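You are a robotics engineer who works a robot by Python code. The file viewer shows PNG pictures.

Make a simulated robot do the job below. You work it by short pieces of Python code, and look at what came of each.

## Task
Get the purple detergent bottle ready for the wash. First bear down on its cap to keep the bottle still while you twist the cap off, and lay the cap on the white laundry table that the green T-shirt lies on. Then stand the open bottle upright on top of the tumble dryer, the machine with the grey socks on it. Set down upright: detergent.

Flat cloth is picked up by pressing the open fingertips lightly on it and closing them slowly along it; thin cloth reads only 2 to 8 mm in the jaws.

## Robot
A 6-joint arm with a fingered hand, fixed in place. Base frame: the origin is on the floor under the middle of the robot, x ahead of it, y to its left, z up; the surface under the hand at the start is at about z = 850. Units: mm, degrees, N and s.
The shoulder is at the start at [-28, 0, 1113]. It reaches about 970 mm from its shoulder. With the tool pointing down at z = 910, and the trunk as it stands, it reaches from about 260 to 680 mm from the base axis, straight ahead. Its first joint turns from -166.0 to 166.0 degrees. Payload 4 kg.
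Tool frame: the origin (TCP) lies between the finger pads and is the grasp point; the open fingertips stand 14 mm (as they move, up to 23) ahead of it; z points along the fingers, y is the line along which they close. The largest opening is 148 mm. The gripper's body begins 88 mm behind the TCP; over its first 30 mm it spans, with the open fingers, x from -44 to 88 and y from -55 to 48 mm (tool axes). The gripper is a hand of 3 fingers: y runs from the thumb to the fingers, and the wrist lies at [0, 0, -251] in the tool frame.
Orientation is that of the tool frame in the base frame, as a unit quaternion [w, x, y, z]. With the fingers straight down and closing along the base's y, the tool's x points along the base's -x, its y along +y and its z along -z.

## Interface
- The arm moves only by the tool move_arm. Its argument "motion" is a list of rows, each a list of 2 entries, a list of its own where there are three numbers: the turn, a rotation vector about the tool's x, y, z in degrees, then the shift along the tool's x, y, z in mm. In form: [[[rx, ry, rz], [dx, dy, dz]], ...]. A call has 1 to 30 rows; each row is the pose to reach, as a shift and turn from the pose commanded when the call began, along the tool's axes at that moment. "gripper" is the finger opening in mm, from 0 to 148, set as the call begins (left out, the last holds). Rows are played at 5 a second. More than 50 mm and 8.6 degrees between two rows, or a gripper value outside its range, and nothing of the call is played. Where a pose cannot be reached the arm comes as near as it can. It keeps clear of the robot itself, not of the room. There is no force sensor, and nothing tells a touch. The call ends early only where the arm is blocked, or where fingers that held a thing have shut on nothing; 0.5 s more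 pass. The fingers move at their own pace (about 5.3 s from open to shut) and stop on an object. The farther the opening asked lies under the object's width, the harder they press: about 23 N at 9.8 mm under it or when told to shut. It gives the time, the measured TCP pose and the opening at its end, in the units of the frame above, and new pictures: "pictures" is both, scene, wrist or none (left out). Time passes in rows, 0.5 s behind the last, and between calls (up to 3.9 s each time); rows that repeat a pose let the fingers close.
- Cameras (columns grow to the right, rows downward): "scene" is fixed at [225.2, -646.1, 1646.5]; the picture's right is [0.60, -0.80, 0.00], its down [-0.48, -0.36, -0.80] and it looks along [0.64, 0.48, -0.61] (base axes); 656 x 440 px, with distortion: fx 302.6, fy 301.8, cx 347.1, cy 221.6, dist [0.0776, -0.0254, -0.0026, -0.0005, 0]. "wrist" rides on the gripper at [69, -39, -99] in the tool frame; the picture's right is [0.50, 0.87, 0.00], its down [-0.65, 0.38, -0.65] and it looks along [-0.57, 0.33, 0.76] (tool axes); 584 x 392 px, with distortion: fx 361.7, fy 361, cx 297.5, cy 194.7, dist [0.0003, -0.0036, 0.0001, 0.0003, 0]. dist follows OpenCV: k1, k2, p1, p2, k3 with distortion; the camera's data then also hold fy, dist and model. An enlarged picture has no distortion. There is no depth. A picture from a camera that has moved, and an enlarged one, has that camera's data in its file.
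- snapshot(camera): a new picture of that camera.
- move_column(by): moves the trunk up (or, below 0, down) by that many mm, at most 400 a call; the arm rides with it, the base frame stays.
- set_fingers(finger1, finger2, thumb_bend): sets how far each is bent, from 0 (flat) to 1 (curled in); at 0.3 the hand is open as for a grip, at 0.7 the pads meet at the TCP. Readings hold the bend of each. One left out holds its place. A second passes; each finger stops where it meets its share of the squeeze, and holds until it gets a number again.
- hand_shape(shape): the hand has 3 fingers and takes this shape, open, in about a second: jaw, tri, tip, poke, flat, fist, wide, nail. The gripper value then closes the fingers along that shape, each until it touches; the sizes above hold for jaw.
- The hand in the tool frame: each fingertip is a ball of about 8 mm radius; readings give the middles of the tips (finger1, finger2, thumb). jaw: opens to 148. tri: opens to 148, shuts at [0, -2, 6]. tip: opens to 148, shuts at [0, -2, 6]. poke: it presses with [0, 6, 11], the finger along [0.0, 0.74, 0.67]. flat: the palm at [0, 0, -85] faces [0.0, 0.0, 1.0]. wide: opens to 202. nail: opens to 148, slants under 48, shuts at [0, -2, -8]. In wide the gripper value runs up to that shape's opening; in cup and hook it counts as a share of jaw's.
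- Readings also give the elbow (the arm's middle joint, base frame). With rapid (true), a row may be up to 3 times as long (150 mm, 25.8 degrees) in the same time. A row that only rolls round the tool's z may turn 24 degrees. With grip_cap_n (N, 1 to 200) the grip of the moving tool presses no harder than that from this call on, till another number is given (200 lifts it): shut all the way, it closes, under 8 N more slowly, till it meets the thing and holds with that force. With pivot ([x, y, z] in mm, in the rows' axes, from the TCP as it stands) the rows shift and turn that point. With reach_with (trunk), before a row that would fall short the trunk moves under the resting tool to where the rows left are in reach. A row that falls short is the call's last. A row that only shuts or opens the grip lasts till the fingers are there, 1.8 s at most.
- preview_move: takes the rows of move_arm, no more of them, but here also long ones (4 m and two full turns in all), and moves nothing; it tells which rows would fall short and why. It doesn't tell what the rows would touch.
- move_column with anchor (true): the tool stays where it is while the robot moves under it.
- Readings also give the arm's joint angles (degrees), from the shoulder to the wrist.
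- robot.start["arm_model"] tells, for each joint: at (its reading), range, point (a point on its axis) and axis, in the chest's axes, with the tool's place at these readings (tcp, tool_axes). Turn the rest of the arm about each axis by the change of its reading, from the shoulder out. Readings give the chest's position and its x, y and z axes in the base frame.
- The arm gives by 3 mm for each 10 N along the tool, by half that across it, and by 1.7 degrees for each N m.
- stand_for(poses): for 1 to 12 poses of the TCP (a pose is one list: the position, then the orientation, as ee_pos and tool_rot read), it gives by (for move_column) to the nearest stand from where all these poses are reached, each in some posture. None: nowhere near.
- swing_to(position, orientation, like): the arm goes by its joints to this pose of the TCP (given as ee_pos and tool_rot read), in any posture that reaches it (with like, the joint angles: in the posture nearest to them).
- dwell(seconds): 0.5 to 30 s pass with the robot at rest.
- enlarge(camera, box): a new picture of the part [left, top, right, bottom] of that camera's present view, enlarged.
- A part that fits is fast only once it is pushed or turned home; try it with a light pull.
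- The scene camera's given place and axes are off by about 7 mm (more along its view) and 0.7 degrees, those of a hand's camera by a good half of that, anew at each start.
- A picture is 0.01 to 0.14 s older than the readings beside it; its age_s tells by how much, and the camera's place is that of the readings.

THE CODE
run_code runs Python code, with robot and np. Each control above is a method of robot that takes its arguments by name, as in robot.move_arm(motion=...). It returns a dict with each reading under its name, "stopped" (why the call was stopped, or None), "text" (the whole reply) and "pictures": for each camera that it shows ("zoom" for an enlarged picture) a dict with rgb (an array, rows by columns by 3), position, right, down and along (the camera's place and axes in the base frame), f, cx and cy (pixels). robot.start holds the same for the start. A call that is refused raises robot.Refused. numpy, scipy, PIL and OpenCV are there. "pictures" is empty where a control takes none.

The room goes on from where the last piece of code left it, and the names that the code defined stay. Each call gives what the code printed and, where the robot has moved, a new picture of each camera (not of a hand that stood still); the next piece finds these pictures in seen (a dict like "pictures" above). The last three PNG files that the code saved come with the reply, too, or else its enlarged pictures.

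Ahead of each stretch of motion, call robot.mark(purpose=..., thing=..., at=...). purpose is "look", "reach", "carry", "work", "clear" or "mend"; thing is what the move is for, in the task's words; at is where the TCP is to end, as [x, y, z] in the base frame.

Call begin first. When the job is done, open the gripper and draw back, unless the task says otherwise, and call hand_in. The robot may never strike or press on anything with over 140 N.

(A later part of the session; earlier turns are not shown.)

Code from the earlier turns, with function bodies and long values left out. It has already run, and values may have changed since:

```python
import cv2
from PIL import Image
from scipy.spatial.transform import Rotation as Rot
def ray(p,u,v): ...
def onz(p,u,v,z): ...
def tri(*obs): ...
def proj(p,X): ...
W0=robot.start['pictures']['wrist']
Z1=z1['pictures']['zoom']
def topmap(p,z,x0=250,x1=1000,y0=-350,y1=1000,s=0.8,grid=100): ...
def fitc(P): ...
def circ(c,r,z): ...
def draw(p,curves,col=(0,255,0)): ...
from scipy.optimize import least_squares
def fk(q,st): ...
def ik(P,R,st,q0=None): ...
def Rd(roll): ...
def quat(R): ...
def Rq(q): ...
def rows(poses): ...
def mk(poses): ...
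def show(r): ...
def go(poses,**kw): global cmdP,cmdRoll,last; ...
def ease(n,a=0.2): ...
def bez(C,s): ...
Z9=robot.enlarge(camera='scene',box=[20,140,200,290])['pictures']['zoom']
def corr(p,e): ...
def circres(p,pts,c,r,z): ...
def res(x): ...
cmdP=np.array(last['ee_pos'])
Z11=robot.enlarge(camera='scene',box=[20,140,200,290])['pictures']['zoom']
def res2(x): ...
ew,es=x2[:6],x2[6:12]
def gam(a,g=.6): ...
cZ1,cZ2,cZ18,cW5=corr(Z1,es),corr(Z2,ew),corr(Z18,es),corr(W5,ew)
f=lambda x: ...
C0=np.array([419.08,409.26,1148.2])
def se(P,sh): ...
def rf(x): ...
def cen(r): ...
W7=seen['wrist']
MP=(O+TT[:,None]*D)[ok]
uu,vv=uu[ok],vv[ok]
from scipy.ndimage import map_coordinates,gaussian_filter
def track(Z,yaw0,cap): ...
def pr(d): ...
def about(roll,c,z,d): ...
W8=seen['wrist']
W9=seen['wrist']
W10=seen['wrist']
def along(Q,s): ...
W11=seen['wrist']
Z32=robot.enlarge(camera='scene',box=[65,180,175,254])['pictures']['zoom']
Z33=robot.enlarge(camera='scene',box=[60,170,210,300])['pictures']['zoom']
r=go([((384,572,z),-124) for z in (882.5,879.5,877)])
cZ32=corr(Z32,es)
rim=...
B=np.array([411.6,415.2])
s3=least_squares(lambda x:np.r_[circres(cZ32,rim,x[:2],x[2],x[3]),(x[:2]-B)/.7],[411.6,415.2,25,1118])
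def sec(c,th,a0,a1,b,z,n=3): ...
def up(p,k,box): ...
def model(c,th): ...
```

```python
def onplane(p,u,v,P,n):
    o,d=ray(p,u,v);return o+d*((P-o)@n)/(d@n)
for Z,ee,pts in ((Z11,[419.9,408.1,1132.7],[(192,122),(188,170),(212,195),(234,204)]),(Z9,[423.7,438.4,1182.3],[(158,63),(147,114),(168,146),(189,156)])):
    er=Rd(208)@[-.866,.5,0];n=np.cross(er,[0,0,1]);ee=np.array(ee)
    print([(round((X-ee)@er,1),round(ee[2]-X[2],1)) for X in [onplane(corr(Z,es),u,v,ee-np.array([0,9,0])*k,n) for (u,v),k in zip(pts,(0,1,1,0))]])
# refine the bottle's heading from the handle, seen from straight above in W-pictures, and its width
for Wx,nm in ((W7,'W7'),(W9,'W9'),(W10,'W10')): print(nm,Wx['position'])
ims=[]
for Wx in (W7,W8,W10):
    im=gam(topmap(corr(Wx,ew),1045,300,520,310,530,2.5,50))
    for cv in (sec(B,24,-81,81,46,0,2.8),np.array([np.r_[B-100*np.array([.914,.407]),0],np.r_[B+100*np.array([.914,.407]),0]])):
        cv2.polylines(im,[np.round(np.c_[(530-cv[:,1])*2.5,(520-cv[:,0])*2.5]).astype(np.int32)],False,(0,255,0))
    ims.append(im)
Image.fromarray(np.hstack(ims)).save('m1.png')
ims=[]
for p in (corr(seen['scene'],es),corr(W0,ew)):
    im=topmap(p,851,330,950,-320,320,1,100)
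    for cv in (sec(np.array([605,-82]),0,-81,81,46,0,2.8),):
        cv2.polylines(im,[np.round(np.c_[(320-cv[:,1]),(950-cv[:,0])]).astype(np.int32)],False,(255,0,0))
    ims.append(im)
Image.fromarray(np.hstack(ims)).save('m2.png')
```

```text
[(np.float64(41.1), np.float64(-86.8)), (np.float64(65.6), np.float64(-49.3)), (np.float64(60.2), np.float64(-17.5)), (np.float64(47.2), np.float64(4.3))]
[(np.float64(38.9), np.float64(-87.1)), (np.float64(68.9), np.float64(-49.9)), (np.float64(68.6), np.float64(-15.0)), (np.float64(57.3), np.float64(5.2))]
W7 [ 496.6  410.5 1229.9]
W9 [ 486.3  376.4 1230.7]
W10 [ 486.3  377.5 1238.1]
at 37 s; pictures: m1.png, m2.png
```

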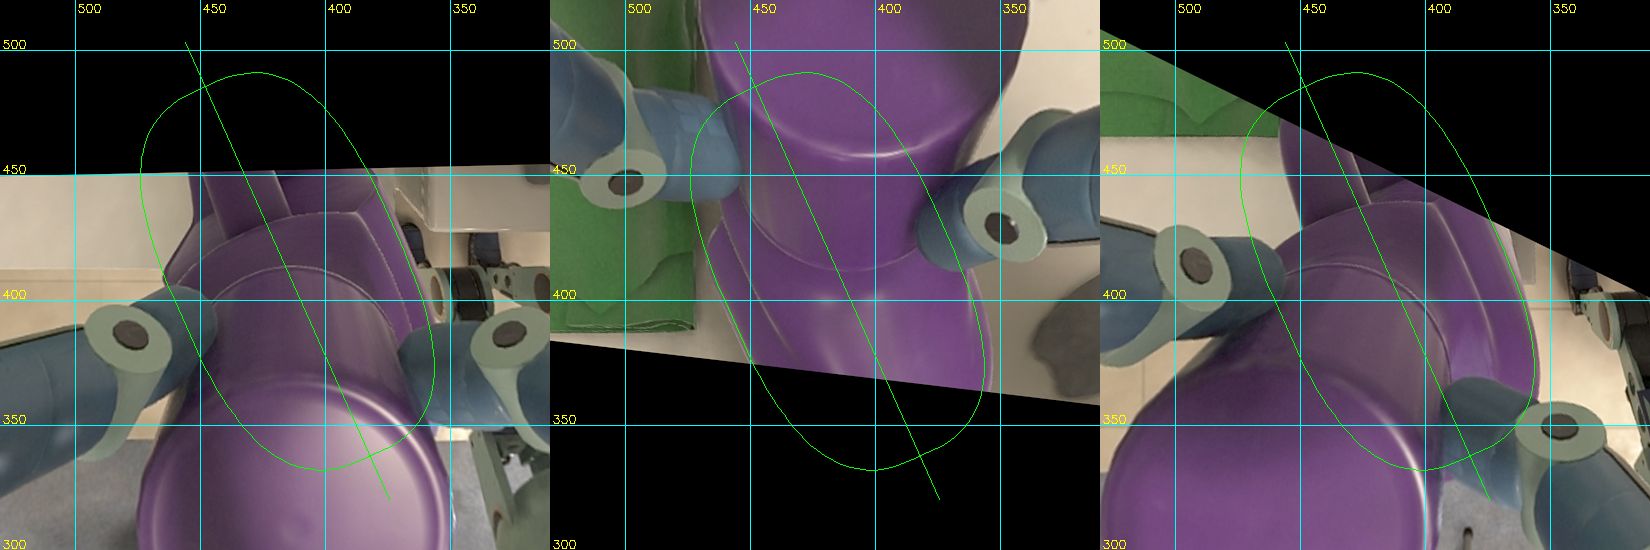

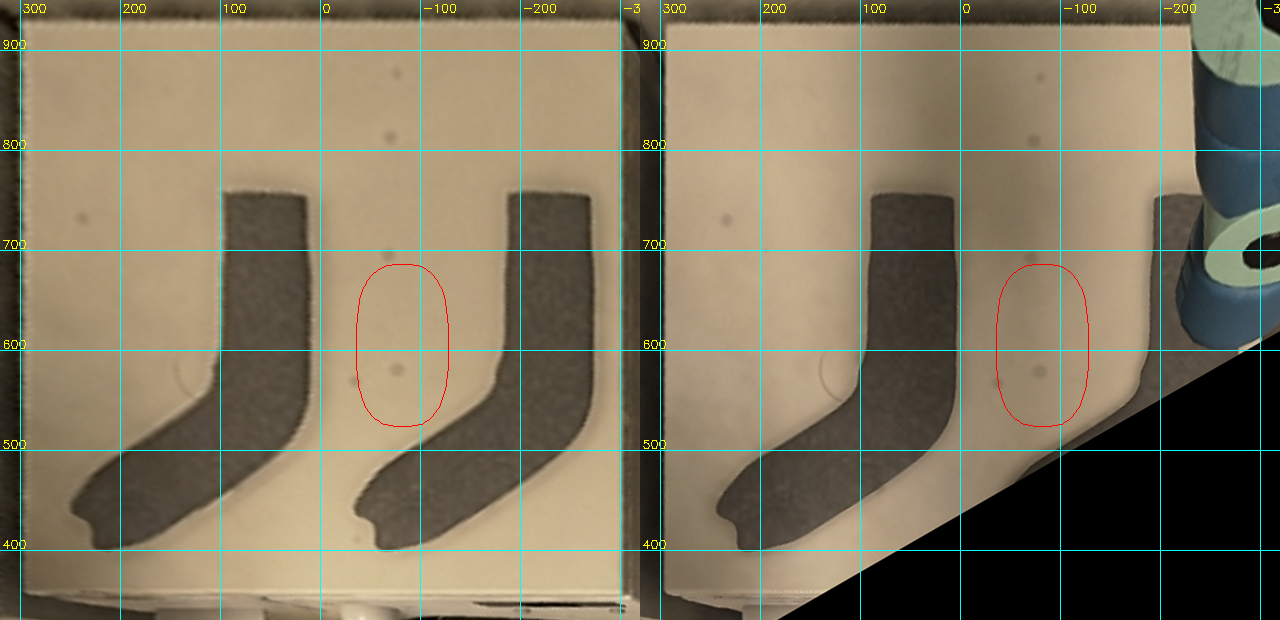

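```python
robot.mark(purpose='clear',thing='cap of the purple detergent bottle',at=[384,572,884])
r=go([((384,572,882),-124),((384,572,883.5),-124),((384,572,884),-124)],gripper=76)
U=np.array([np.cos(np.radians(24)),np.sin(np.radians(24))]);H=B-26*U
Q=np.vstack([cmdP,bez([(384,572,940),(380,575,1060),(365,570,1150),(378,490,1200),(H[0],H[1],1200),(H[0],H[1],1150),(H[0],H[1],1100)],np.linspace(0,1,200)),(H[0],H[1],1085)])
PP=along(Q,ease(20,0.22));i0=int(np.argmax(PP[:,2]>1035))
rolls=-124+np.r_[np.zeros(i0),70*ease(10,0.15),np.full(20-i0-10,70)]
path=list(zip(PP,rolls))
for p,a in path:
    T=np.array([p+Rd(a)@t for t in ([71,41,14],[-71,41,14],[0,-82,14])]);d=T[:,:2]-B
    print(p.round(),round(a),[(round(x@U),round(x@[-U[1],U[0]])) for x in d])
pv=robot.preview_move(motion=mk(path))['text'];print(pv)
```

```text
t 38.5 ee [383.9, 572.5, 882.0] cmd [384. 572. 884.] d [-0.1  0.5 -2. ] roll cmd -124.0 rot err [0.31, 0.09, -0.05]
 gap 76.5 bend [0.5, 0.49, 0.49] tips [[39.6, 23.4, 5.8], [-42.3, 23.1, 6.4], [-0.1, -45.8, 4.5]] 
 q [-54.7, 64.9, 0.0, 38.8, -7.1, 71.4, -157.2] stopped None chest [-57.3, 0.6, 1117.3]
[384. 572. 887.] -124 [(11, 77), (-14, 217), (119, 169)]
[384. 572. 897.] -124 [(11, 77), (-14, 217), (119, 169)]
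[384. 572. 914.] -124 [(11, 77), (-14, 217), (119, 169)]
[384. 572. 938.] -124 [(11, 77), (-14, 217), (119, 169)]
[383. 572. 967.] -124 [(10, 78), (-15, 218), (118, 170)]
[381. 572. 997.] -124 [(8, 79), (-17, 218), (117, 170)]
[ 379.  570. 1026.] -124 [(6, 77), (-19, 217), (114, 169)]
[ 378.  565. 1056.] -121 [(-2, 75), (-20, 216), (111, 161)]
[ 376.  557. 1084.] -114 [(-16, 73), (-15, 215), (108, 144)]
[ 376.  545. 1111.] -105 [(-31, 69), (-10, 209), (101, 121)]
[ 376.  528. 1135.] -97 [(-46, 61), (-6, 197), (92, 94)]
[ 377.  506. 1155.] -89 [(-62, 50), (-2, 178), (80, 62)]
[ 379.  480. 1168.] -81 [(-76, 35), (1, 154), (65, 27)]
[ 382.  451. 1173.] -73 [(-90, 18), (4, 124), (49, -10)]
[ 386.  423. 1163.] -64 [(-101, 3), (7, 95), (33, -45)]
[ 387.  408. 1139.] -57 [(-107, -1), (13, 76), (19, -66)]
[ 388.  405. 1115.] -54 [(-108, 0), (15, 71), (15, -71)]
[ 388.  405. 1098.] -54 [(-108, 0), (15, 71), (15, -71)]
[ 388.  405. 1088.] -54 [(-108, 0), (15, 71), (15, -71)]
[ 388.  405. 1085.] -54 [(-108, 0), (15, 71), (15, -71)]
every row is in reach
fingertips at the last pose, as now bent (base frame): [[346.0, 387.0, 1078.0], [394.0, 452.0, 1078.0], [425.0, 378.0, 1079.0]]
at 38 s; pictures: scene, wrist
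```

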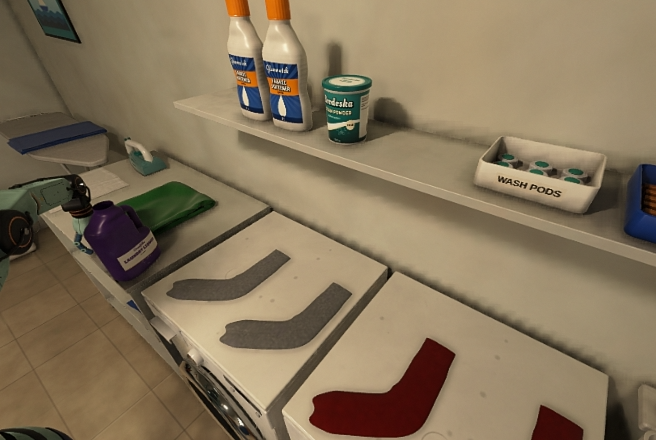

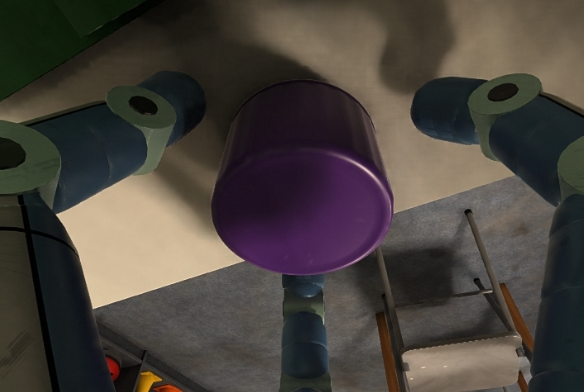

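```python
robot.mark(purpose='reach',thing='purple detergent bottle',at=[H[0],H[1],1045])
r=go(path,gripper=140)
Z34=robot.enlarge(camera='scene',box=[20,140,200,290])['pictures']['zoom']
```

```text
t 42.9 ee [388.3, 404.5, 1084.8] cmd [ 387.85  404.62 1085.  ] d [ 0.45 -0.12 -0.2 ] roll cmd -54.0 rot err [-0.15, -0.21, 0.1]
 gap 138.9 bend [0.32, 0.32, 0.33] tips [[67.3, 39.3, 6.3], [-67.8, 39.0, 6.0], [-0.3, -78.3, 5.5]] 
 q [-46.8, 27.9, 0.0, 74.0, -6.1, 72.4, -95.6] stopped None chest [-57.2, 0.6, 1117.3]
at 43 s; pictures: scene, wrist, 111_zoom.png
```

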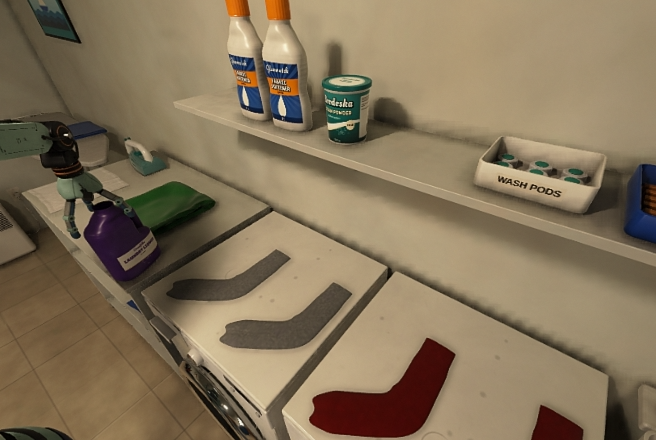

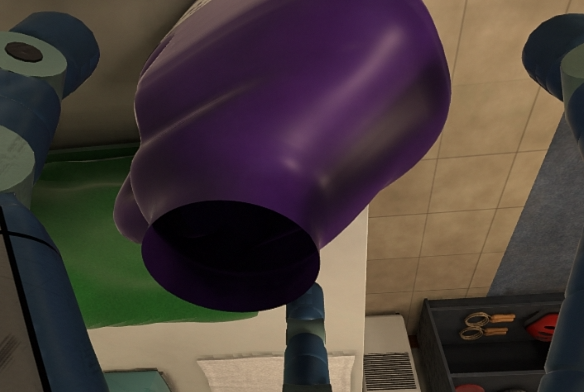

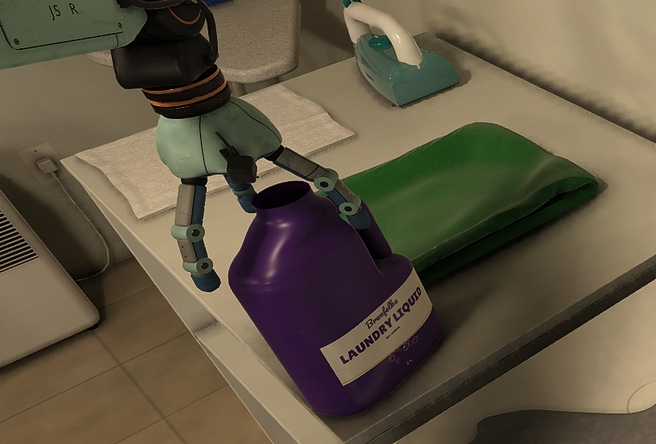

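```python
W12=seen['wrist'];cW12=corr(W12,ew)
rim12=[(141,250),(150,225),(180,206),(220,200),(265,207),(300,227),(320,265),(308,292),(275,308),(235,312),(185,300),(152,277)]
s4=least_squares(lambda x:np.r_[circres(cW12,rim12,x[:2],x[2],x[3]),circres(cZ32,rim,x[:2],x[2],x[3])/3,(x[:2]-B)/1.5],[411.6,415.2,25,1118]);print(s4.x,s4.cost)
cs=[circ(s4.x[:2],s4.x[2],s4.x[3]),sec(B,24,-80,80,46,1055,2.8),sec(B,24,-80,80,46,1037,2.8)]
q=dict(cW12);q['rgb']=gam(q['rgb'])
Image.fromarray(draw(q,cs)).resize((1168,784)).save('m1.png')
```

```text
[ 412.58  415.38   26.63 1114.27] 3.523367439086174
at 43 s; pictures: m1.png
```

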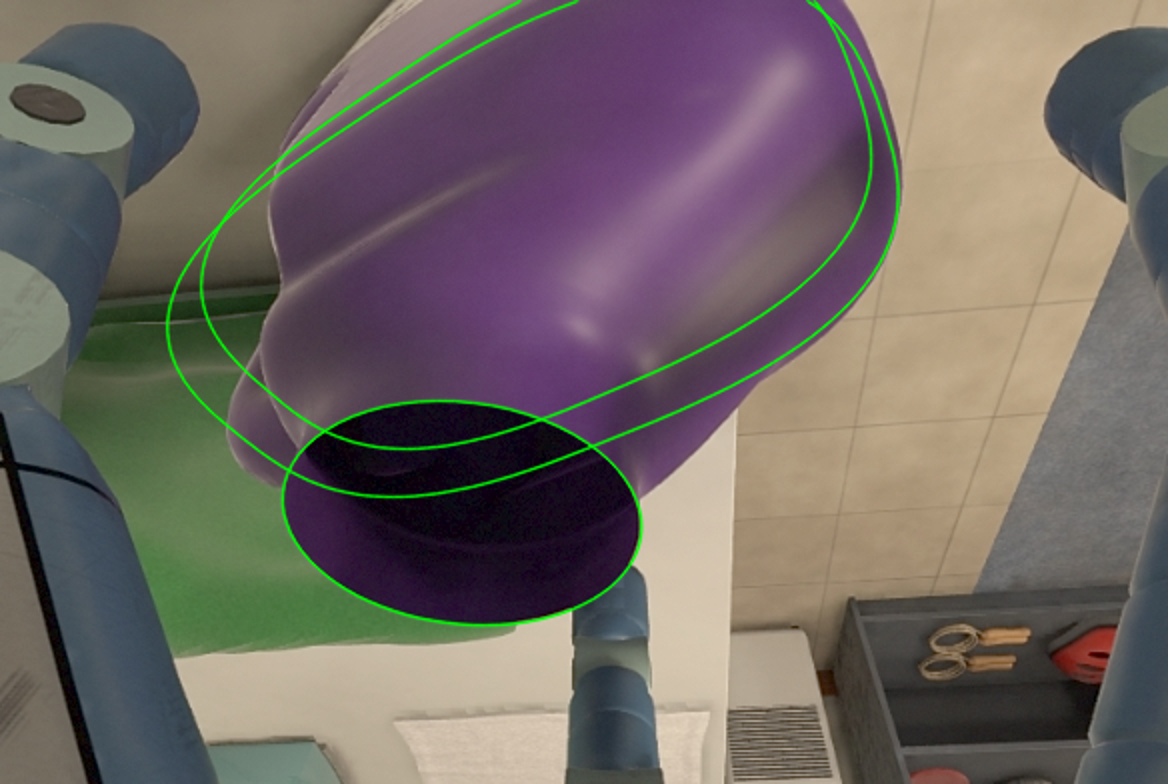

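```python
robot.mark(purpose='reach',thing='purple detergent bottle',at=[H[0],H[1],1041])
r=go([((H[0],H[1],1085-44*k),-54) for k in ease(5,.3)])
if not r['stopped'] and abs(r['ee_pos'][2]-1041)<2.5:
    r=go([(cmdP.copy(),-54)],gripper=0);print(cen(r))
Z35=robot.enlarge(camera='scene',box=[60,170,210,300])['pictures']['zoom']
track(Z35,-16,B);
```

```text
t 44.4 ee [388.9, 406.6, 1052.9] cmd [ 387.85  404.62 1041.  ] d [ 1.05  1.98 11.9 ] roll cmd -54.0 rot err [0.16, -0.56, 0.1]
 gap 138.9 bend [0.32, 0.32, 0.33] tips [[67.3, 39.3, 6.3], [-67.8, 39.0, 6.0], [-0.3, -78.3, 5.5]] 
 q [-46.6, 29.4, 0.0, 77.1, -6.6, 67.5, -95.1] stopped None chest [-58.4, -1.0, 1117.6]
tilt xy, yaw, cap shift [ -0.07   0.09 -16.28  -7.5    5.8 ] cost 66.1
at 44 s; pictures: scene, wrist, 114_zoom.png
```

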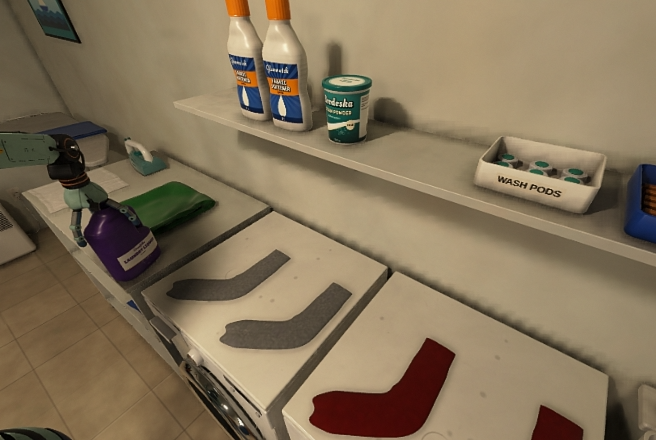

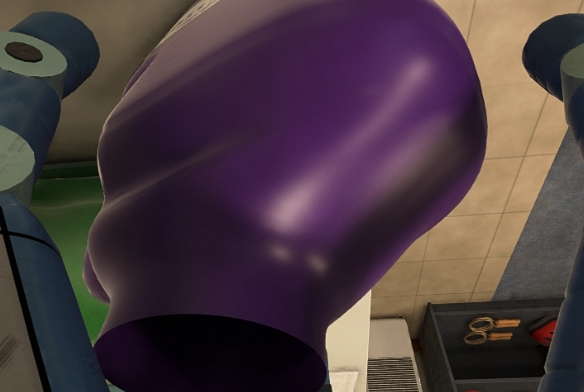

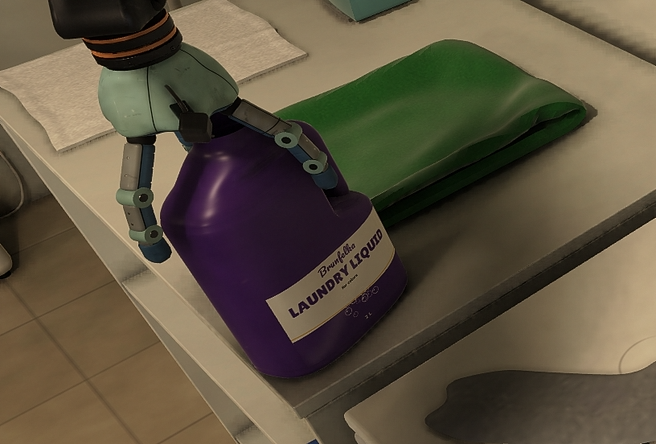

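```python
robot.mark(purpose='mend',thing='purple detergent bottle',at=[H[0],H[1],1055])
r=go([((H[0],H[1]+.3,1049),-54),((H[0],H[1]+.5,1055),-54)])
robot.mark(purpose='reach',thing='purple detergent bottle',at=[H[0],H[1],1055])
r=go([(cmdP.copy(),-54)],gripper=0);print(cen(r))
Z36=robot.enlarge(camera='scene',box=[60,170,210,300])['pictures']['zoom']
track(Z36,-16,B);
T=np.array(r['ee_pos'])+np.array(r['fingertips'])@Rq(r['tool_rot']).T
print([(round((t[:2]-B)@U,1),round((t[:2]-B)@[-U[1],U[0]],1),round(t[2],1)) for t in T])
```

```text
t 45.1 ee [387.0, 405.5, 1053.8] cmd [ 387.85  405.12 1055.  ] d [-0.85  0.38 -1.2 ] roll cmd -54.0 rot err [-0.15, -0.21, 0.1]
 gap 138.9 bend [0.32, 0.32, 0.33] tips [[67.3, 39.3, 6.3], [-67.8, 39.0, 6.0], [-0.3, -78.3, 5.5]] 
 q [-46.6, 29.1, 0.0, 77.0, -6.3, 68.2, -95.2] stopped None chest [-57.8, -0.8, 1117.8]
t 47.8 ee [386.4, 406.7, 1054.3] cmd [ 387.85  405.12 1055.  ] d [-1.45  1.58 -0.7 ] roll cmd -54.0 rot err [-0.31, 0.1, 0.25]
 gap 88.2 bend [0.43, 0.49, 0.46] tips [[50.3, 29.1, 5.4], [-39.2, 24.2, 6.0], [-0.4, -52.7, 6.5]] 
 q [-46.6, 29.3, 0.0, 76.7, -6.2, 68.6, -95.2] stopped None chest [-58.2, -1.1, 1118.0]
(array([ 382.77,  400.61, 1048.34]), array([ 7.05, -0.7 ]), np.float64(52.5))
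tilt xy, yaw, cap shift [ -0.01   0.08 -16.28  -7.45   5.88] cost 64.5
[(np.float64(-84.6), np.float64(2.8), np.float64(1049.1)), (np.float64(-4.5), np.float64(43.0), np.float64(1048.4)), (np.float64(-0.0), np.float64(-43.0), np.float64(1047.5))]
at 48 s; pictures: scene, wrist, 118_zoom.png
```

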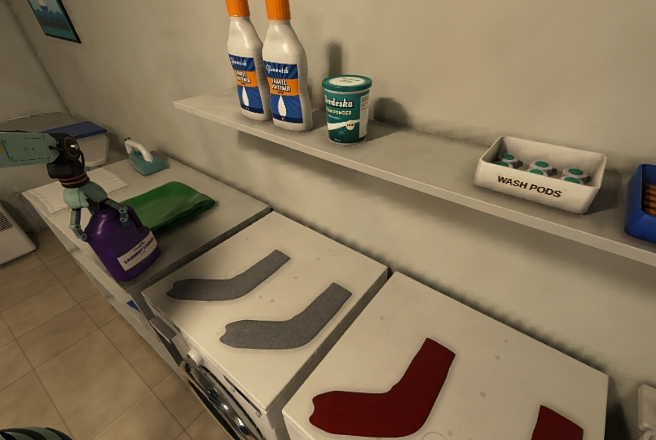

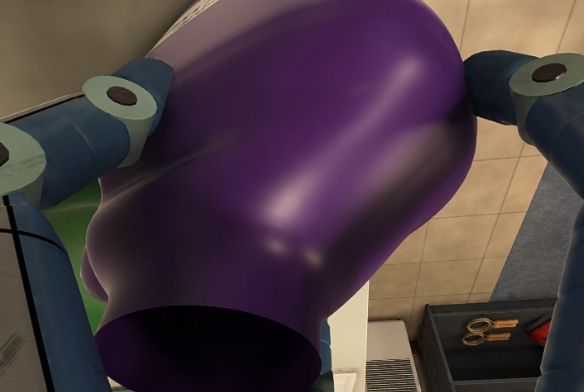

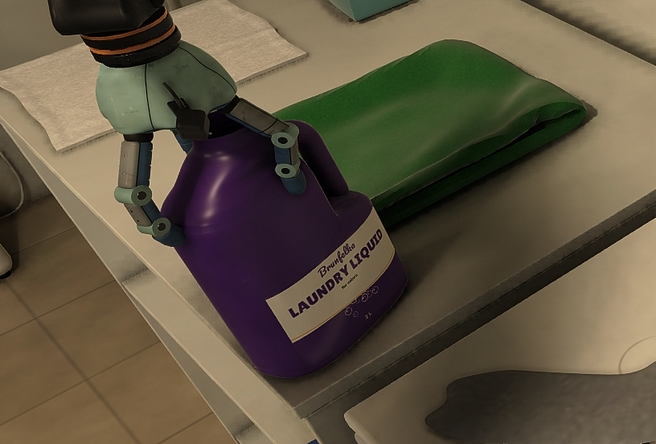

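```python
W13=seen['wrist'];Gb=cmdP.copy();eeG=np.array(last['ee_pos'])
robot.mark(purpose='carry',thing='purple detergent bottle',at=(Gb+[0,0,18]).tolist())
r=go([(Gb+[0,0,d],-54) for d in (3,8,14,18)]);print(cen(r))
Z37=robot.enlarge(camera='scene',box=[60,170,210,300])['pictures']['zoom']
```

```text
t 49.1 ee [386.9, 405.8, 1070.9] cmd [ 387.85  405.12 1073.  ] d [-0.95  0.68 -2.1 ] roll cmd -54.0 rot err [-0.21, 0.15, 0.15]
 gap 78.7 bend [0.5, 0.51, 0.47] tips [[37.8, 22.1, 6.2], [-35.6, 22.9, 6.6], [-0.4, -51.1, 5.7]] 
 q [-46.7, 28.4, 0.0, 75.3, -6.1, 71.0, -95.5] stopped None chest [-57.5, -0.4, 1118.0]
(array([ 390.57,  402.11, 1064.72]), array([ 0.8 , -5.16]), np.float64(46.0))
at 49 s; pictures: scene, wrist, 121_zoom.png
```

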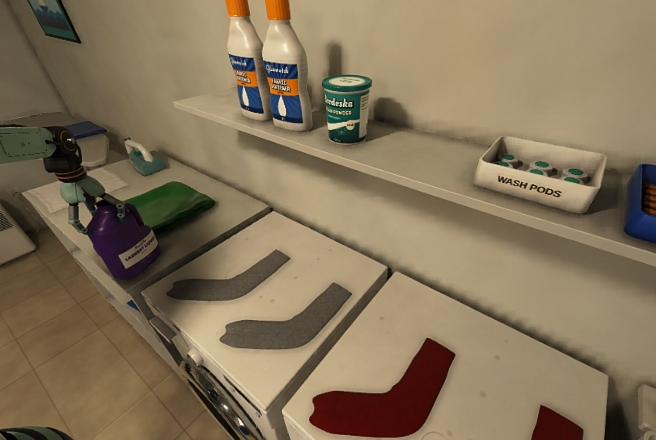

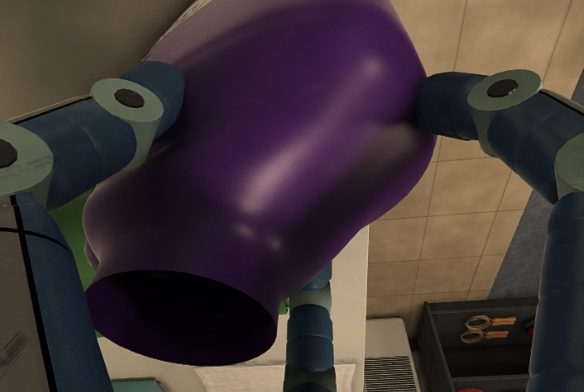

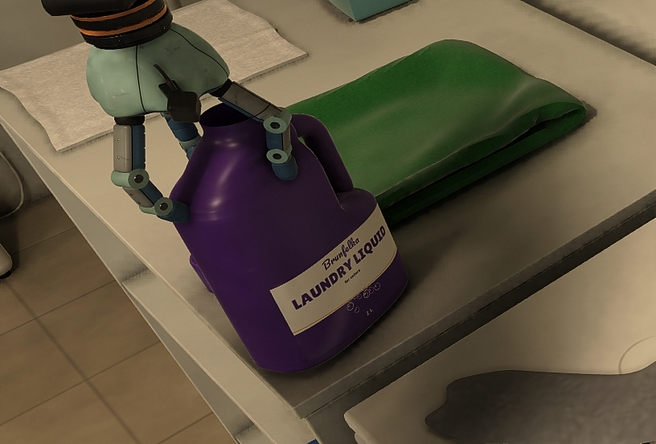

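```python
W14=seen['wrist'];cW14=corr(W14,ew)
rim14=[(86,308),(97,286),(130,273),(170,270),(215,278),(255,299),(277,333),(265,355),(230,366),(180,364),(130,351),(98,330)]
def curve_res(p,pts,Cv):
    C=proj(p,Cv);out=[]
    for u in pts:
        i=np.argmin(((C[:-1]-u)**2).sum(1));t=C[i+1]-C[i];t/=np.linalg.norm(t);d=np.array(u)-C[i];out.append(d[0]*t[1]-d[1]*t[0])
    return np.array(out)
aa=np.linspace(0,2*np.pi,1441);RIM=26.63*np.c_[np.cos(aa),np.sin(aa),0*aa];N0=np.array([420.0,409.3,1114.3])
def pose(Z,W,rimpts,x0):
    cZ=corr(Z,es);cW=corr(W,ew);x=np.array(x0,float)
    for sg in (5,2,.9):
        I0=gaussian_filter(Z1['rgb'][...,1].astype(float),sg)[vv,uu];I=gaussian_filter(Z['rgb'][...,1].astype(float),sg)
        def f(x):
            R=Rot.from_rotvec(np.radians([x[0],x[1],0])).as_matrix()@Rot.from_euler('z',x[2],degrees=True).as_matrix()
            uv=proj(cZ,(MP-N0)@R.T+x[3:]);v=map_coordinates(I,[uv[:,1],uv[:,0]],order=1)
            return np.r_[((v-v.mean())/v.std()-(I0-I0.mean())/I0.std()),curve_res(cW,rimpts,RIM@R.T+x[3:])]
        s=least_squares(f,x);x=s.x
    R=Rot.from_rotvec(np.radians([x[0],x[1],0])).as_matrix()@Rot.from_euler('z',x[2]+40,degrees=True).as_matrix()
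    print('tilt,yaw,rim',x,round(s.cost,1));return R,x[3:]
Rb,Nb=pose(Z37,W14,rim14,[-1,3,-16,425,420,1120])
for q in ((-72,0),(72,0),(0,40),(0,-40),(0,0)): print(q,Nb+Rb@np.r_[q,-253.3])
T=np.array(last['ee_pos'])+np.array(last['fingertips'])@Rq(last['tool_rot']).T
print((T-Nb)@Rb+[0,0,1114.3])
```

```text
tilt,yaw,rim [  -0.9     2.62  -15.69  425.8   421.07 1116.07] 91.0
(-72, 0) [348.67 387.49 866.53]
(72, 0) [479.75 446.71 859.6 ]
(0, 40) [397.75 453.56 863.25]
(0, -40) [430.67 380.65 862.89]
(0, 0) [414.21 417.1  863.07]
[[ -82.98    2.46 1059.04]
 [ -19.56   39.34 1061.33]
 [ -13.75  -42.39 1062.72]]
at 49 s; pictures: none, as the robot has not moved
```

```python
P0=cmdP.copy()
robot.mark(purpose='mend',thing='purple detergent bottle',at=(P0+[-2,-1,-6]).tolist())
r=go([(P0+np.array([-2,-1,-6])*k,-54) for k in (.2,.4,.6,.8,1)],gripper=112)
Z38=robot.enlarge(camera='scene',box=[60,170,210,300])['pictures']['zoom']
track(Z38,-16,B+[1,1]);
```

```text
t 50.5 ee [385.7, 404.6, 1065.8] cmd [ 385.85  404.12 1067.  ] d [-0.15  0.48 -1.2 ] roll cmd -54.0 rot err [0.0, 0.0, 0.1]
 gap 112.7 bend [0.4, 0.4, 0.4] tips [[56.1, 32.5, 6.7], [-54.7, 31.6, 6.5], [-0.2, -63.8, 5.8]] 
 q [-46.8, 28.4, 0.0, 76.4, -6.4, 69.6, -95.2] stopped None chest [-57.8, -0.7, 1118.0]
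tilt xy, yaw, cap shift [ -0.39  -0.03 -15.16  -6.31   6.4 ] cost 72.7
at 50 s; pictures: scene, wrist, 124_zoom.png
```

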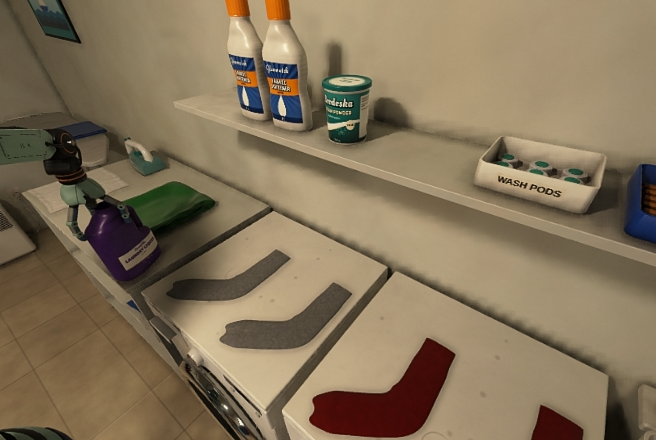

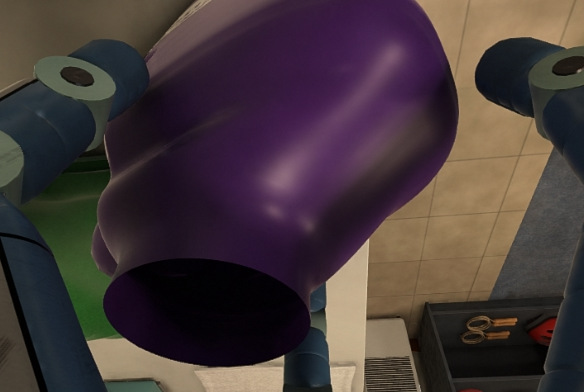

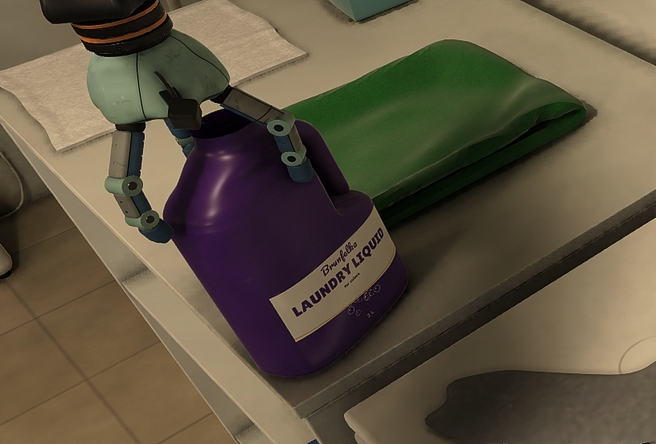

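```python
W15=seen['wrist']
rim15=[(103,301),(114,277),(147,262),(190,258),(240,266),(285,290),(311,327),(298,351),(262,364),(215,366),(160,353),(120,329)]
Rb,Nb=pose(Z38,W15,rim15,[0,0,-15,413,416,1114])
tgt=np.array([Nb[0]+.3,Nb[1]-.3,1119.5])
path=[(p,-54) for p in bez([cmdP,cmdP+[0,0,35],tgt+[-14,-6,0],tgt],ease(6,.25))]
robot.mark(purpose='reach',thing='purple detergent bottle',at=tgt.tolist())
r=go(path,gripper=84)
Z39=robot.enlarge(camera='scene',box=[65,180,175,254])['pictures']['zoom']
```

```text
tilt,yaw,rim [  -0.43    0.3   -14.83  414.13  413.89 1115.3 ] 107.5
t 52.1 ee [413.1, 414.4, 1119.0] cmd [ 414.43  413.59 1119.5 ] d [-1.33  0.81 -0.5 ] roll cmd -54.0 rot err [0.0, 0.0, 0.1]
 gap 83.6 bend [0.48, 0.47, 0.47] tips [[42.7, 25.5, 5.9], [-43.2, 25.6, 5.9], [0.5, -49.9, 5.5]] 
 q [-46.0, 31.6, 0.0, 61.8, -5.9, 80.9, -97.2] stopped None chest [-57.9, -0.8, 1118.0]
at 52 s; pictures: scene, wrist, 127_zoom.png
```

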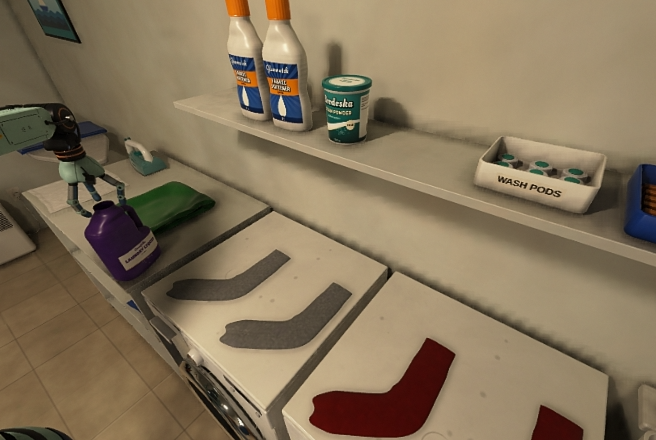

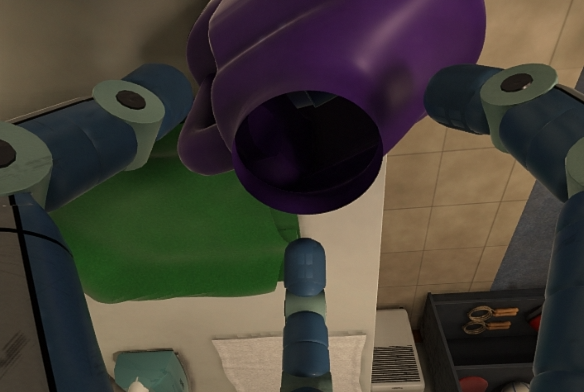

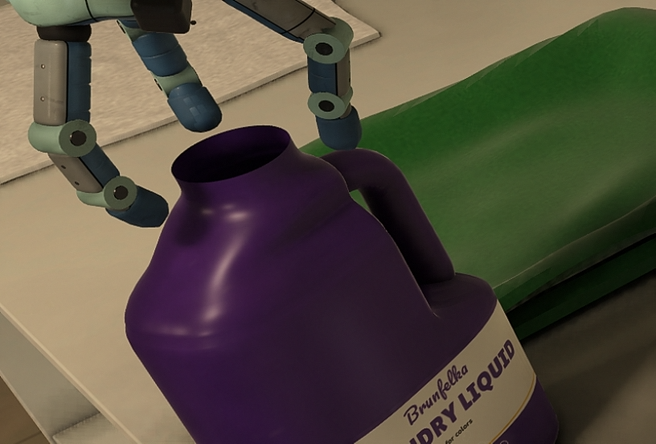

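```python
W16=seen['wrist']
rim16=[(232,150),(241,120),(268,97),(307,89),(346,97),(374,120),(383,150),(375,183),(347,207),(307,215),(267,206),(240,182)]
s5=least_squares(lambda x:circres(corr(W16,ew),rim16,x[:2],26.63,x[2]),[413,415,1114]);print(s5.x,s5.cost)
tgt=cmdP+[0,0,-2]
robot.mark(purpose='reach',thing='purple detergent bottle',at=tgt.tolist())
r=go([(tgt,-54),(tgt,-54)],gripper=0);print(cen(r))
Z40=robot.enlarge(camera='scene',box=[65,180,175,254])['pictures']['zoom']
```

```text
[ 413.74  413.15 1113.63] 4.172352644606728
t 52.9 ee [413.6, 413.5, 1116.5] cmd [ 414.43  413.59 1117.5 ] d [-0.83 -0.09 -1.  ] roll cmd -54.0 rot err [0.0, 0.0, 0.1]
 gap 62.7 bend [0.52, 0.52, 0.53] tips [[35.3, 20.3, 6.2], [-34.9, 20.1, 5.8], [-0.3, -39.6, 6.0]] 
 q [-45.9, 31.6, 0.0, 62.2, -5.9, 80.5, -97.3] stopped None chest [-57.8, -0.8, 1118.0]
(array([ 412.97,  413.65, 1110.5 ]), array([0.26, 0.6 ]), np.float64(40.2))
at 53 s; pictures: scene, wrist, 130_zoom.png
```

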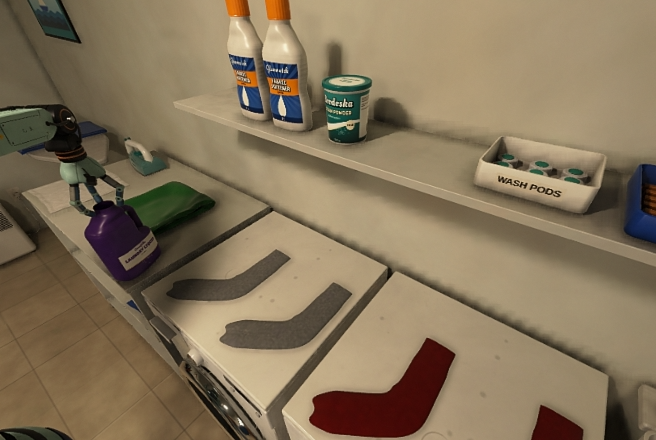

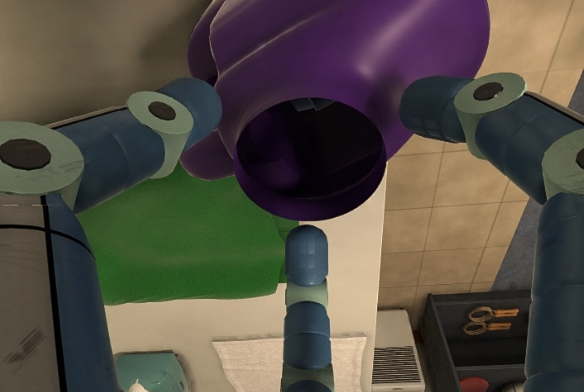

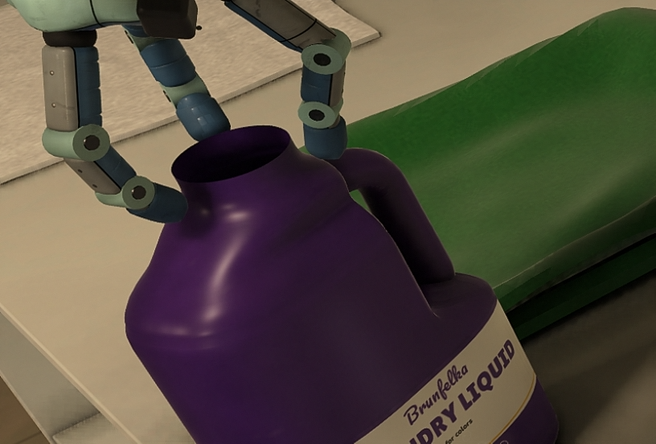

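```python
r=go([(cmdP.copy(),-54)],gripper=0);print(cen(r))
Z40=robot.enlarge(camera='scene',box=[65,180,175,254])['pictures']['zoom']
```

```text
t 54.6 ee [415.6, 415.2, 1115.7] cmd [ 414.43  413.59 1117.5 ] d [ 1.17  1.61 -1.8 ] roll cmd -54.0 rot err [0.0, 0.0, 0.25]
 gap 46.2 bend [0.58, 0.58, 0.58] tips [[27.6, 15.9, 5.2], [-26.9, 14.8, 5.9], [0.2, -30.7, 6.3]] 
 q [-46.0, 31.6, 0.0, 62.2, -6.0, 80.4, -97.1] stopped None chest [-57.4, -0.7, 1118.0]
(array([ 414.9,  414.9, 1109.9]), array([0.65, 0.39]), np.float64(31.1))
at 55 s; pictures: scene, wrist, 133_zoom.png
```

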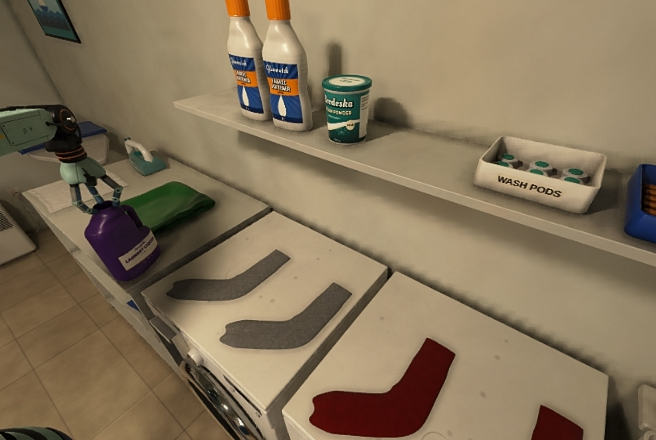

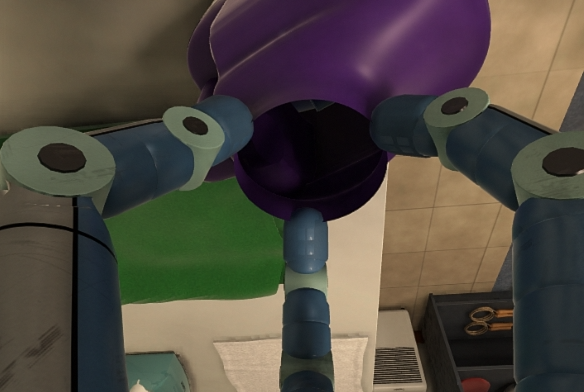

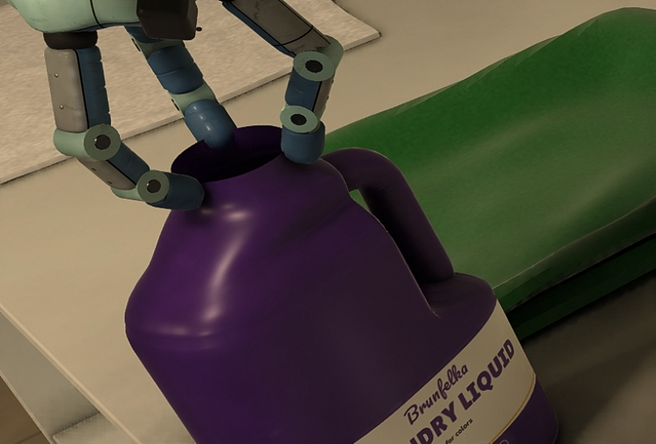

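```python
W17=seen['wrist'];Gb=cmdP.copy();eeG=np.array(last['ee_pos'])
robot.mark(purpose='carry',thing='purple detergent bottle',at=(Gb+[0,0,16]).tolist())
r=go([(Gb+[0,0,d],-54) for d in (2.5,7,12,16)]);print(cen(r))
Z41=robot.enlarge(camera='scene',box=[60,170,210,300])['pictures']['zoom']
```

```text
t 56.5 ee [414.5, 413.2, 1132.0] cmd [ 414.43  413.59 1133.5 ] d [ 0.07 -0.39 -1.5 ] roll cmd -54.0 rot err [0.0, 0.0, -0.0]
 gap 45.6 bend [0.57, 0.58, 0.58] tips [[26.9, 15.1, 6.4], [-27.0, 16.2, 5.8], [0.2, -30.7, 6.3]] 
 q [-46.1, 31.2, 0.0, 60.1, -6.0, 82.8, -97.4] stopped None chest [-55.9, 1.2, 1117.2]
(array([ 414.46,  413.68, 1125.83]), array([-0.36,  0.31]), np.float64(31.0))
at 57 s; pictures: scene, wrist, 136_zoom.png
```

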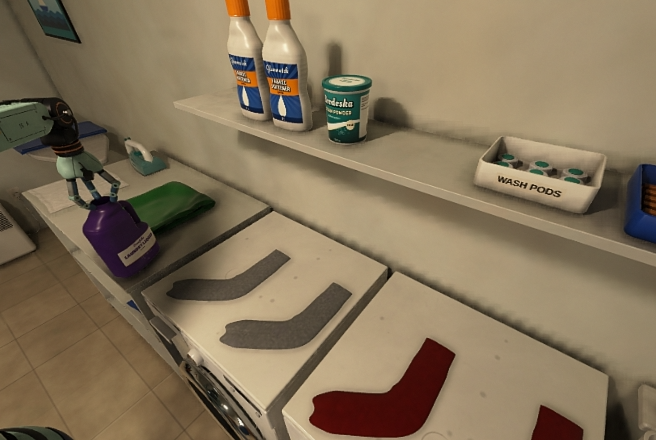

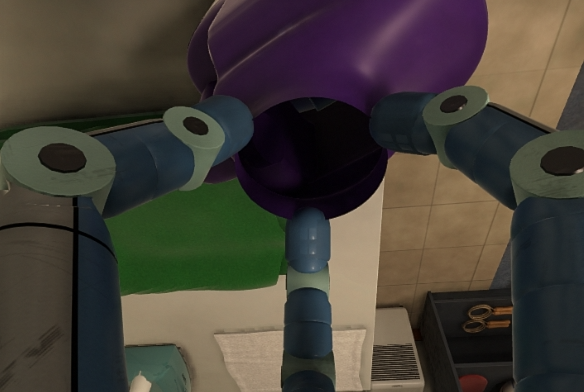

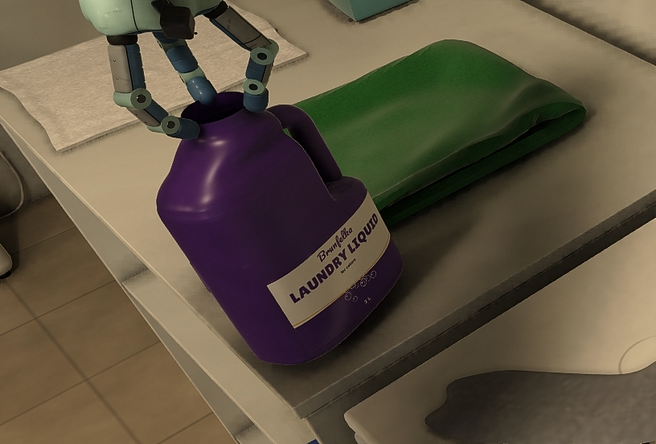

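```python
W18=seen['wrist'];P0=cmdP.copy();D_=np.array([618,-82,1118.])
s=ease(21,.35)
PP=bez([P0,P0+[3,-8,18],(520,165,1143),D_+[-2,5,32],D_+[0,0,28],D_],s)
path=list(zip(PP,-54+25*np.clip(s/.95,0,1)))
pv=robot.preview_move(motion=mk(path))['text'];print(pv);print(PP.round()[::2])
if pv.startswith('every row'):
    robot.mark(purpose='carry',thing='purple detergent bottle',at=[618,-82,1106])
    r=go(path);print(cen(r))
    Z42=robot.enlarge(camera='scene',box=[190,190,400,360])['pictures']['zoom']
```

```text
every row is in reach
fingertips at the last pose, as now bent (base frame): [[586.0, -82.0, 1111.0], [632.0, -56.0, 1111.0], [632.0, -108.0, 1111.0]]
[[ 415.  412. 1135.]
 [ 423.  392. 1140.]
 [ 440.  352. 1143.]
 [ 466.  291. 1145.]
 [ 496.  217. 1146.]
 [ 527.  143. 1146.]
 [ 557.   68. 1146.]
 [ 586.   -2. 1144.]
 [ 606.  -52. 1140.]
 [ 617.  -80. 1129.]
 [ 618.  -82. 1118.]]
t 61.8 ee [616.5, -82.8, 1117.3] cmd [ 618.  -82. 1118.] d [-1.5 -0.8 -0.7] roll cmd -29.0 rot err [-0.25, 0.05, 0.29]
 gap 45.1 bend [0.57, 0.58, 0.58] tips [[26.9, 15.1, 6.4], [-27.0, 16.2, 5.8], [0.2, -30.7, 6.3]] 
 q [7.8, 39.4, 0.0, 43.8, 1.2, 88.8, -126.6] stopped None chest [-56.8, -1.5, 1117.5]
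(array([ 616.65,  -82.33, 1111.13]), array([-0.36,  0.31]), np.float64(31.0))
at 62 s; pictures: scene, wrist, 140_zoom.png
```

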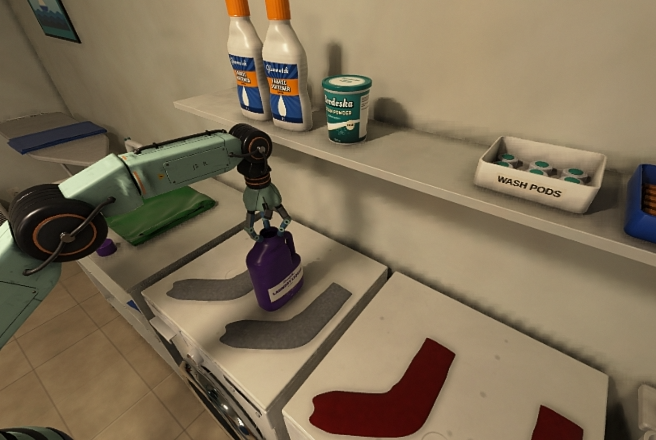

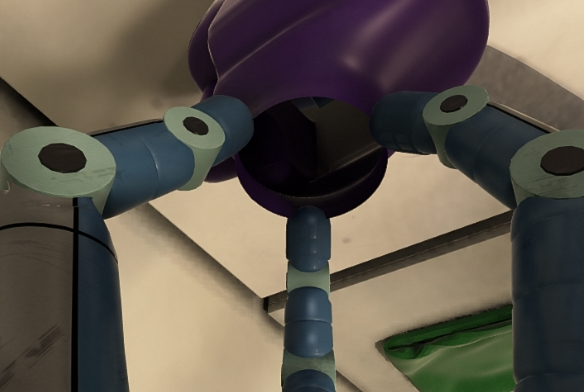

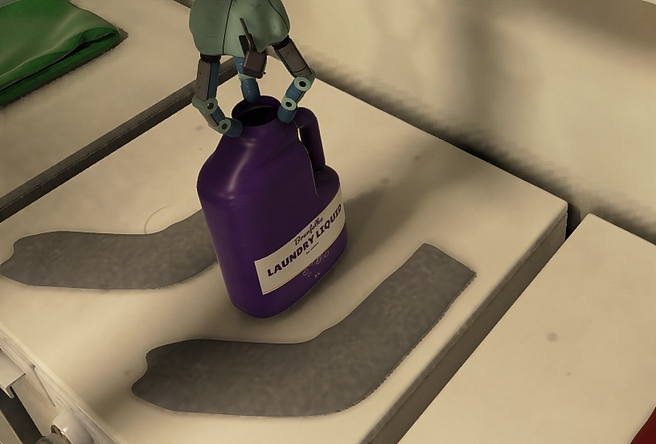

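```python
robot.mark(purpose='carry',thing='purple detergent bottle',at=[618,-82,1105])
r=go([((618,-82,z),-29) for z in (1114.5,1110.5,1107.5,1105.5,1104)]);print(cen(r))
Z43=robot.enlarge(camera='scene',box=[190,190,400,360])['pictures']['zoom']
```

```text
t 63.0 ee [614.8, -82.9, 1105.8] cmd [ 618.  -82. 1104.] d [-3.2 -0.9  1.8] roll cmd -29.0 rot err [-0.11, -0.03, 0.29]
 gap 45.0 bend [0.57, 0.58, 0.58] tips [[26.9, 15.1, 6.4], [-27.0, 16.2, 5.8], [0.2, -30.7, 6.3]] 
 q [7.9, 39.1, 0.0, 46.2, 1.2, 86.6, -126.7] stopped None chest [-57.0, -1.5, 1117.7]
(array([ 614.97,  -82.44, 1099.63]), array([-0.36,  0.31]), np.float64(31.0))
at 63 s; pictures: scene, wrist, 143_zoom.png
```

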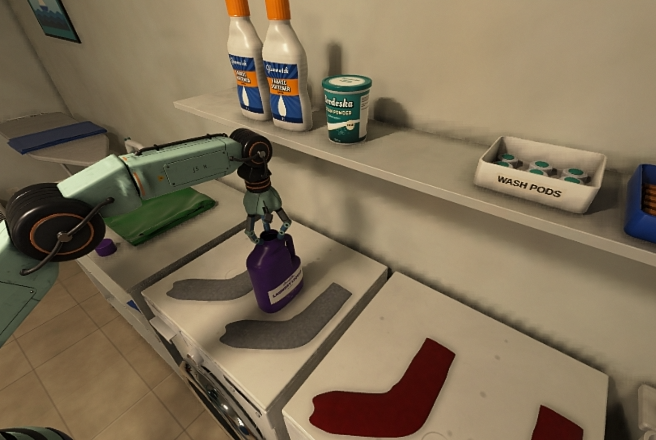

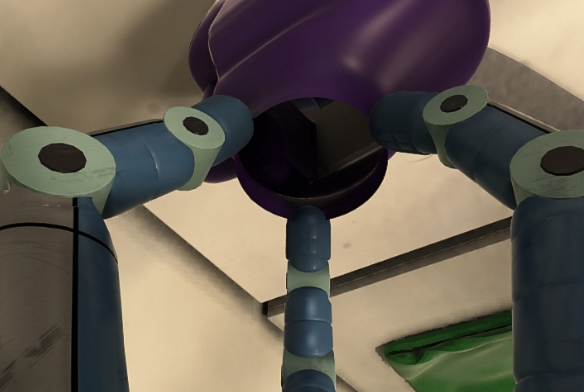

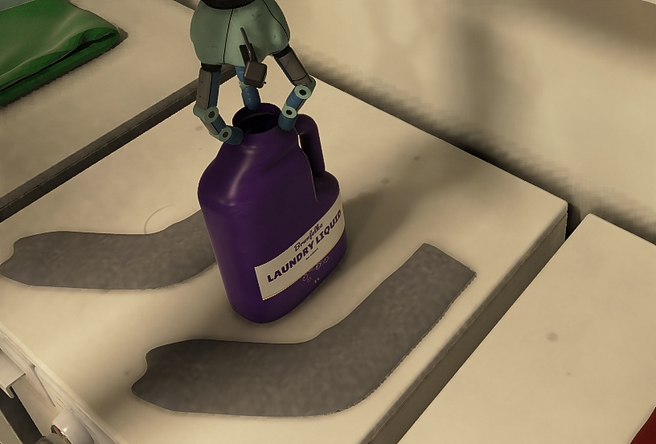

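```python
robot.mark(purpose='clear',thing='purple detergent bottle',at=[460,-60,1240])
r=go([(cmdP.copy(),-29)],gripper=90)
P0=cmdP.copy()
Q=np.vstack([P0,bez([(614,-82,1160),(612,-82,1215),(540,-72,1230),(460,-60,1240)],np.linspace(0,1,100))])
path=[(p,-29) for p in along(Q,ease(10,.3))]
pv=robot.preview_move(motion=mk(path))['text'];print(pv)
if pv.startswith('every row') and r['finger_gap']>80:
    r=go(path)
    Za=robot.enlarge(camera='scene',box=[120,195,420,420])['pictures']['zoom']
    Zb=robot.enlarge(camera='scene',box=[0,120,290,320])['pictures']['zoom']
```

```text
t 64.9 ee [616.4, -82.6, 1103.1] cmd [ 618.  -82. 1104.] d [-1.6 -0.6 -0.9] roll cmd -29.0 rot err [-0.11, -0.03, 0.29]
 gap 89.8 bend [0.46, 0.46, 0.46] tips [[44.3, 26.0, 5.8], [-45.8, 27.7, 6.5], [0.0, -53.4, 6.3]] 
 q [7.8, 39.3, 0.0, 46.3, 1.2, 86.3, -126.6] stopped None chest [-57.2, 0.7, 1116.4]
every row is in reach
fingertips at the last pose, as now bent (base frame): [[407.0, -59.0, 1232.0], [486.0, -14.0, 1232.0], [484.0, -106.0, 1232.0]]
t 67.4 ee [459.7, -59.8, 1236.8] cmd [ 460.  -60. 1240.] d [-0.3  0.2 -3.2] roll cmd -29.0 rot err [-0.11, -0.03, 0.29]
 gap 89.9 bend [0.46, 0.46, 0.46] tips [[44.3, 26.0, 5.8], [-45.8, 27.7, 6.5], [0.0, -53.4, 6.3]] 
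 q [8.0, 8.6, 0.0, 75.2, 1.2, 88.1, -126.8] stopped None chest [-57.2, 0.7, 1116.4]
at 67 s; pictures: scene, wrist, 148_zoom.png, 149_zoom.png
```

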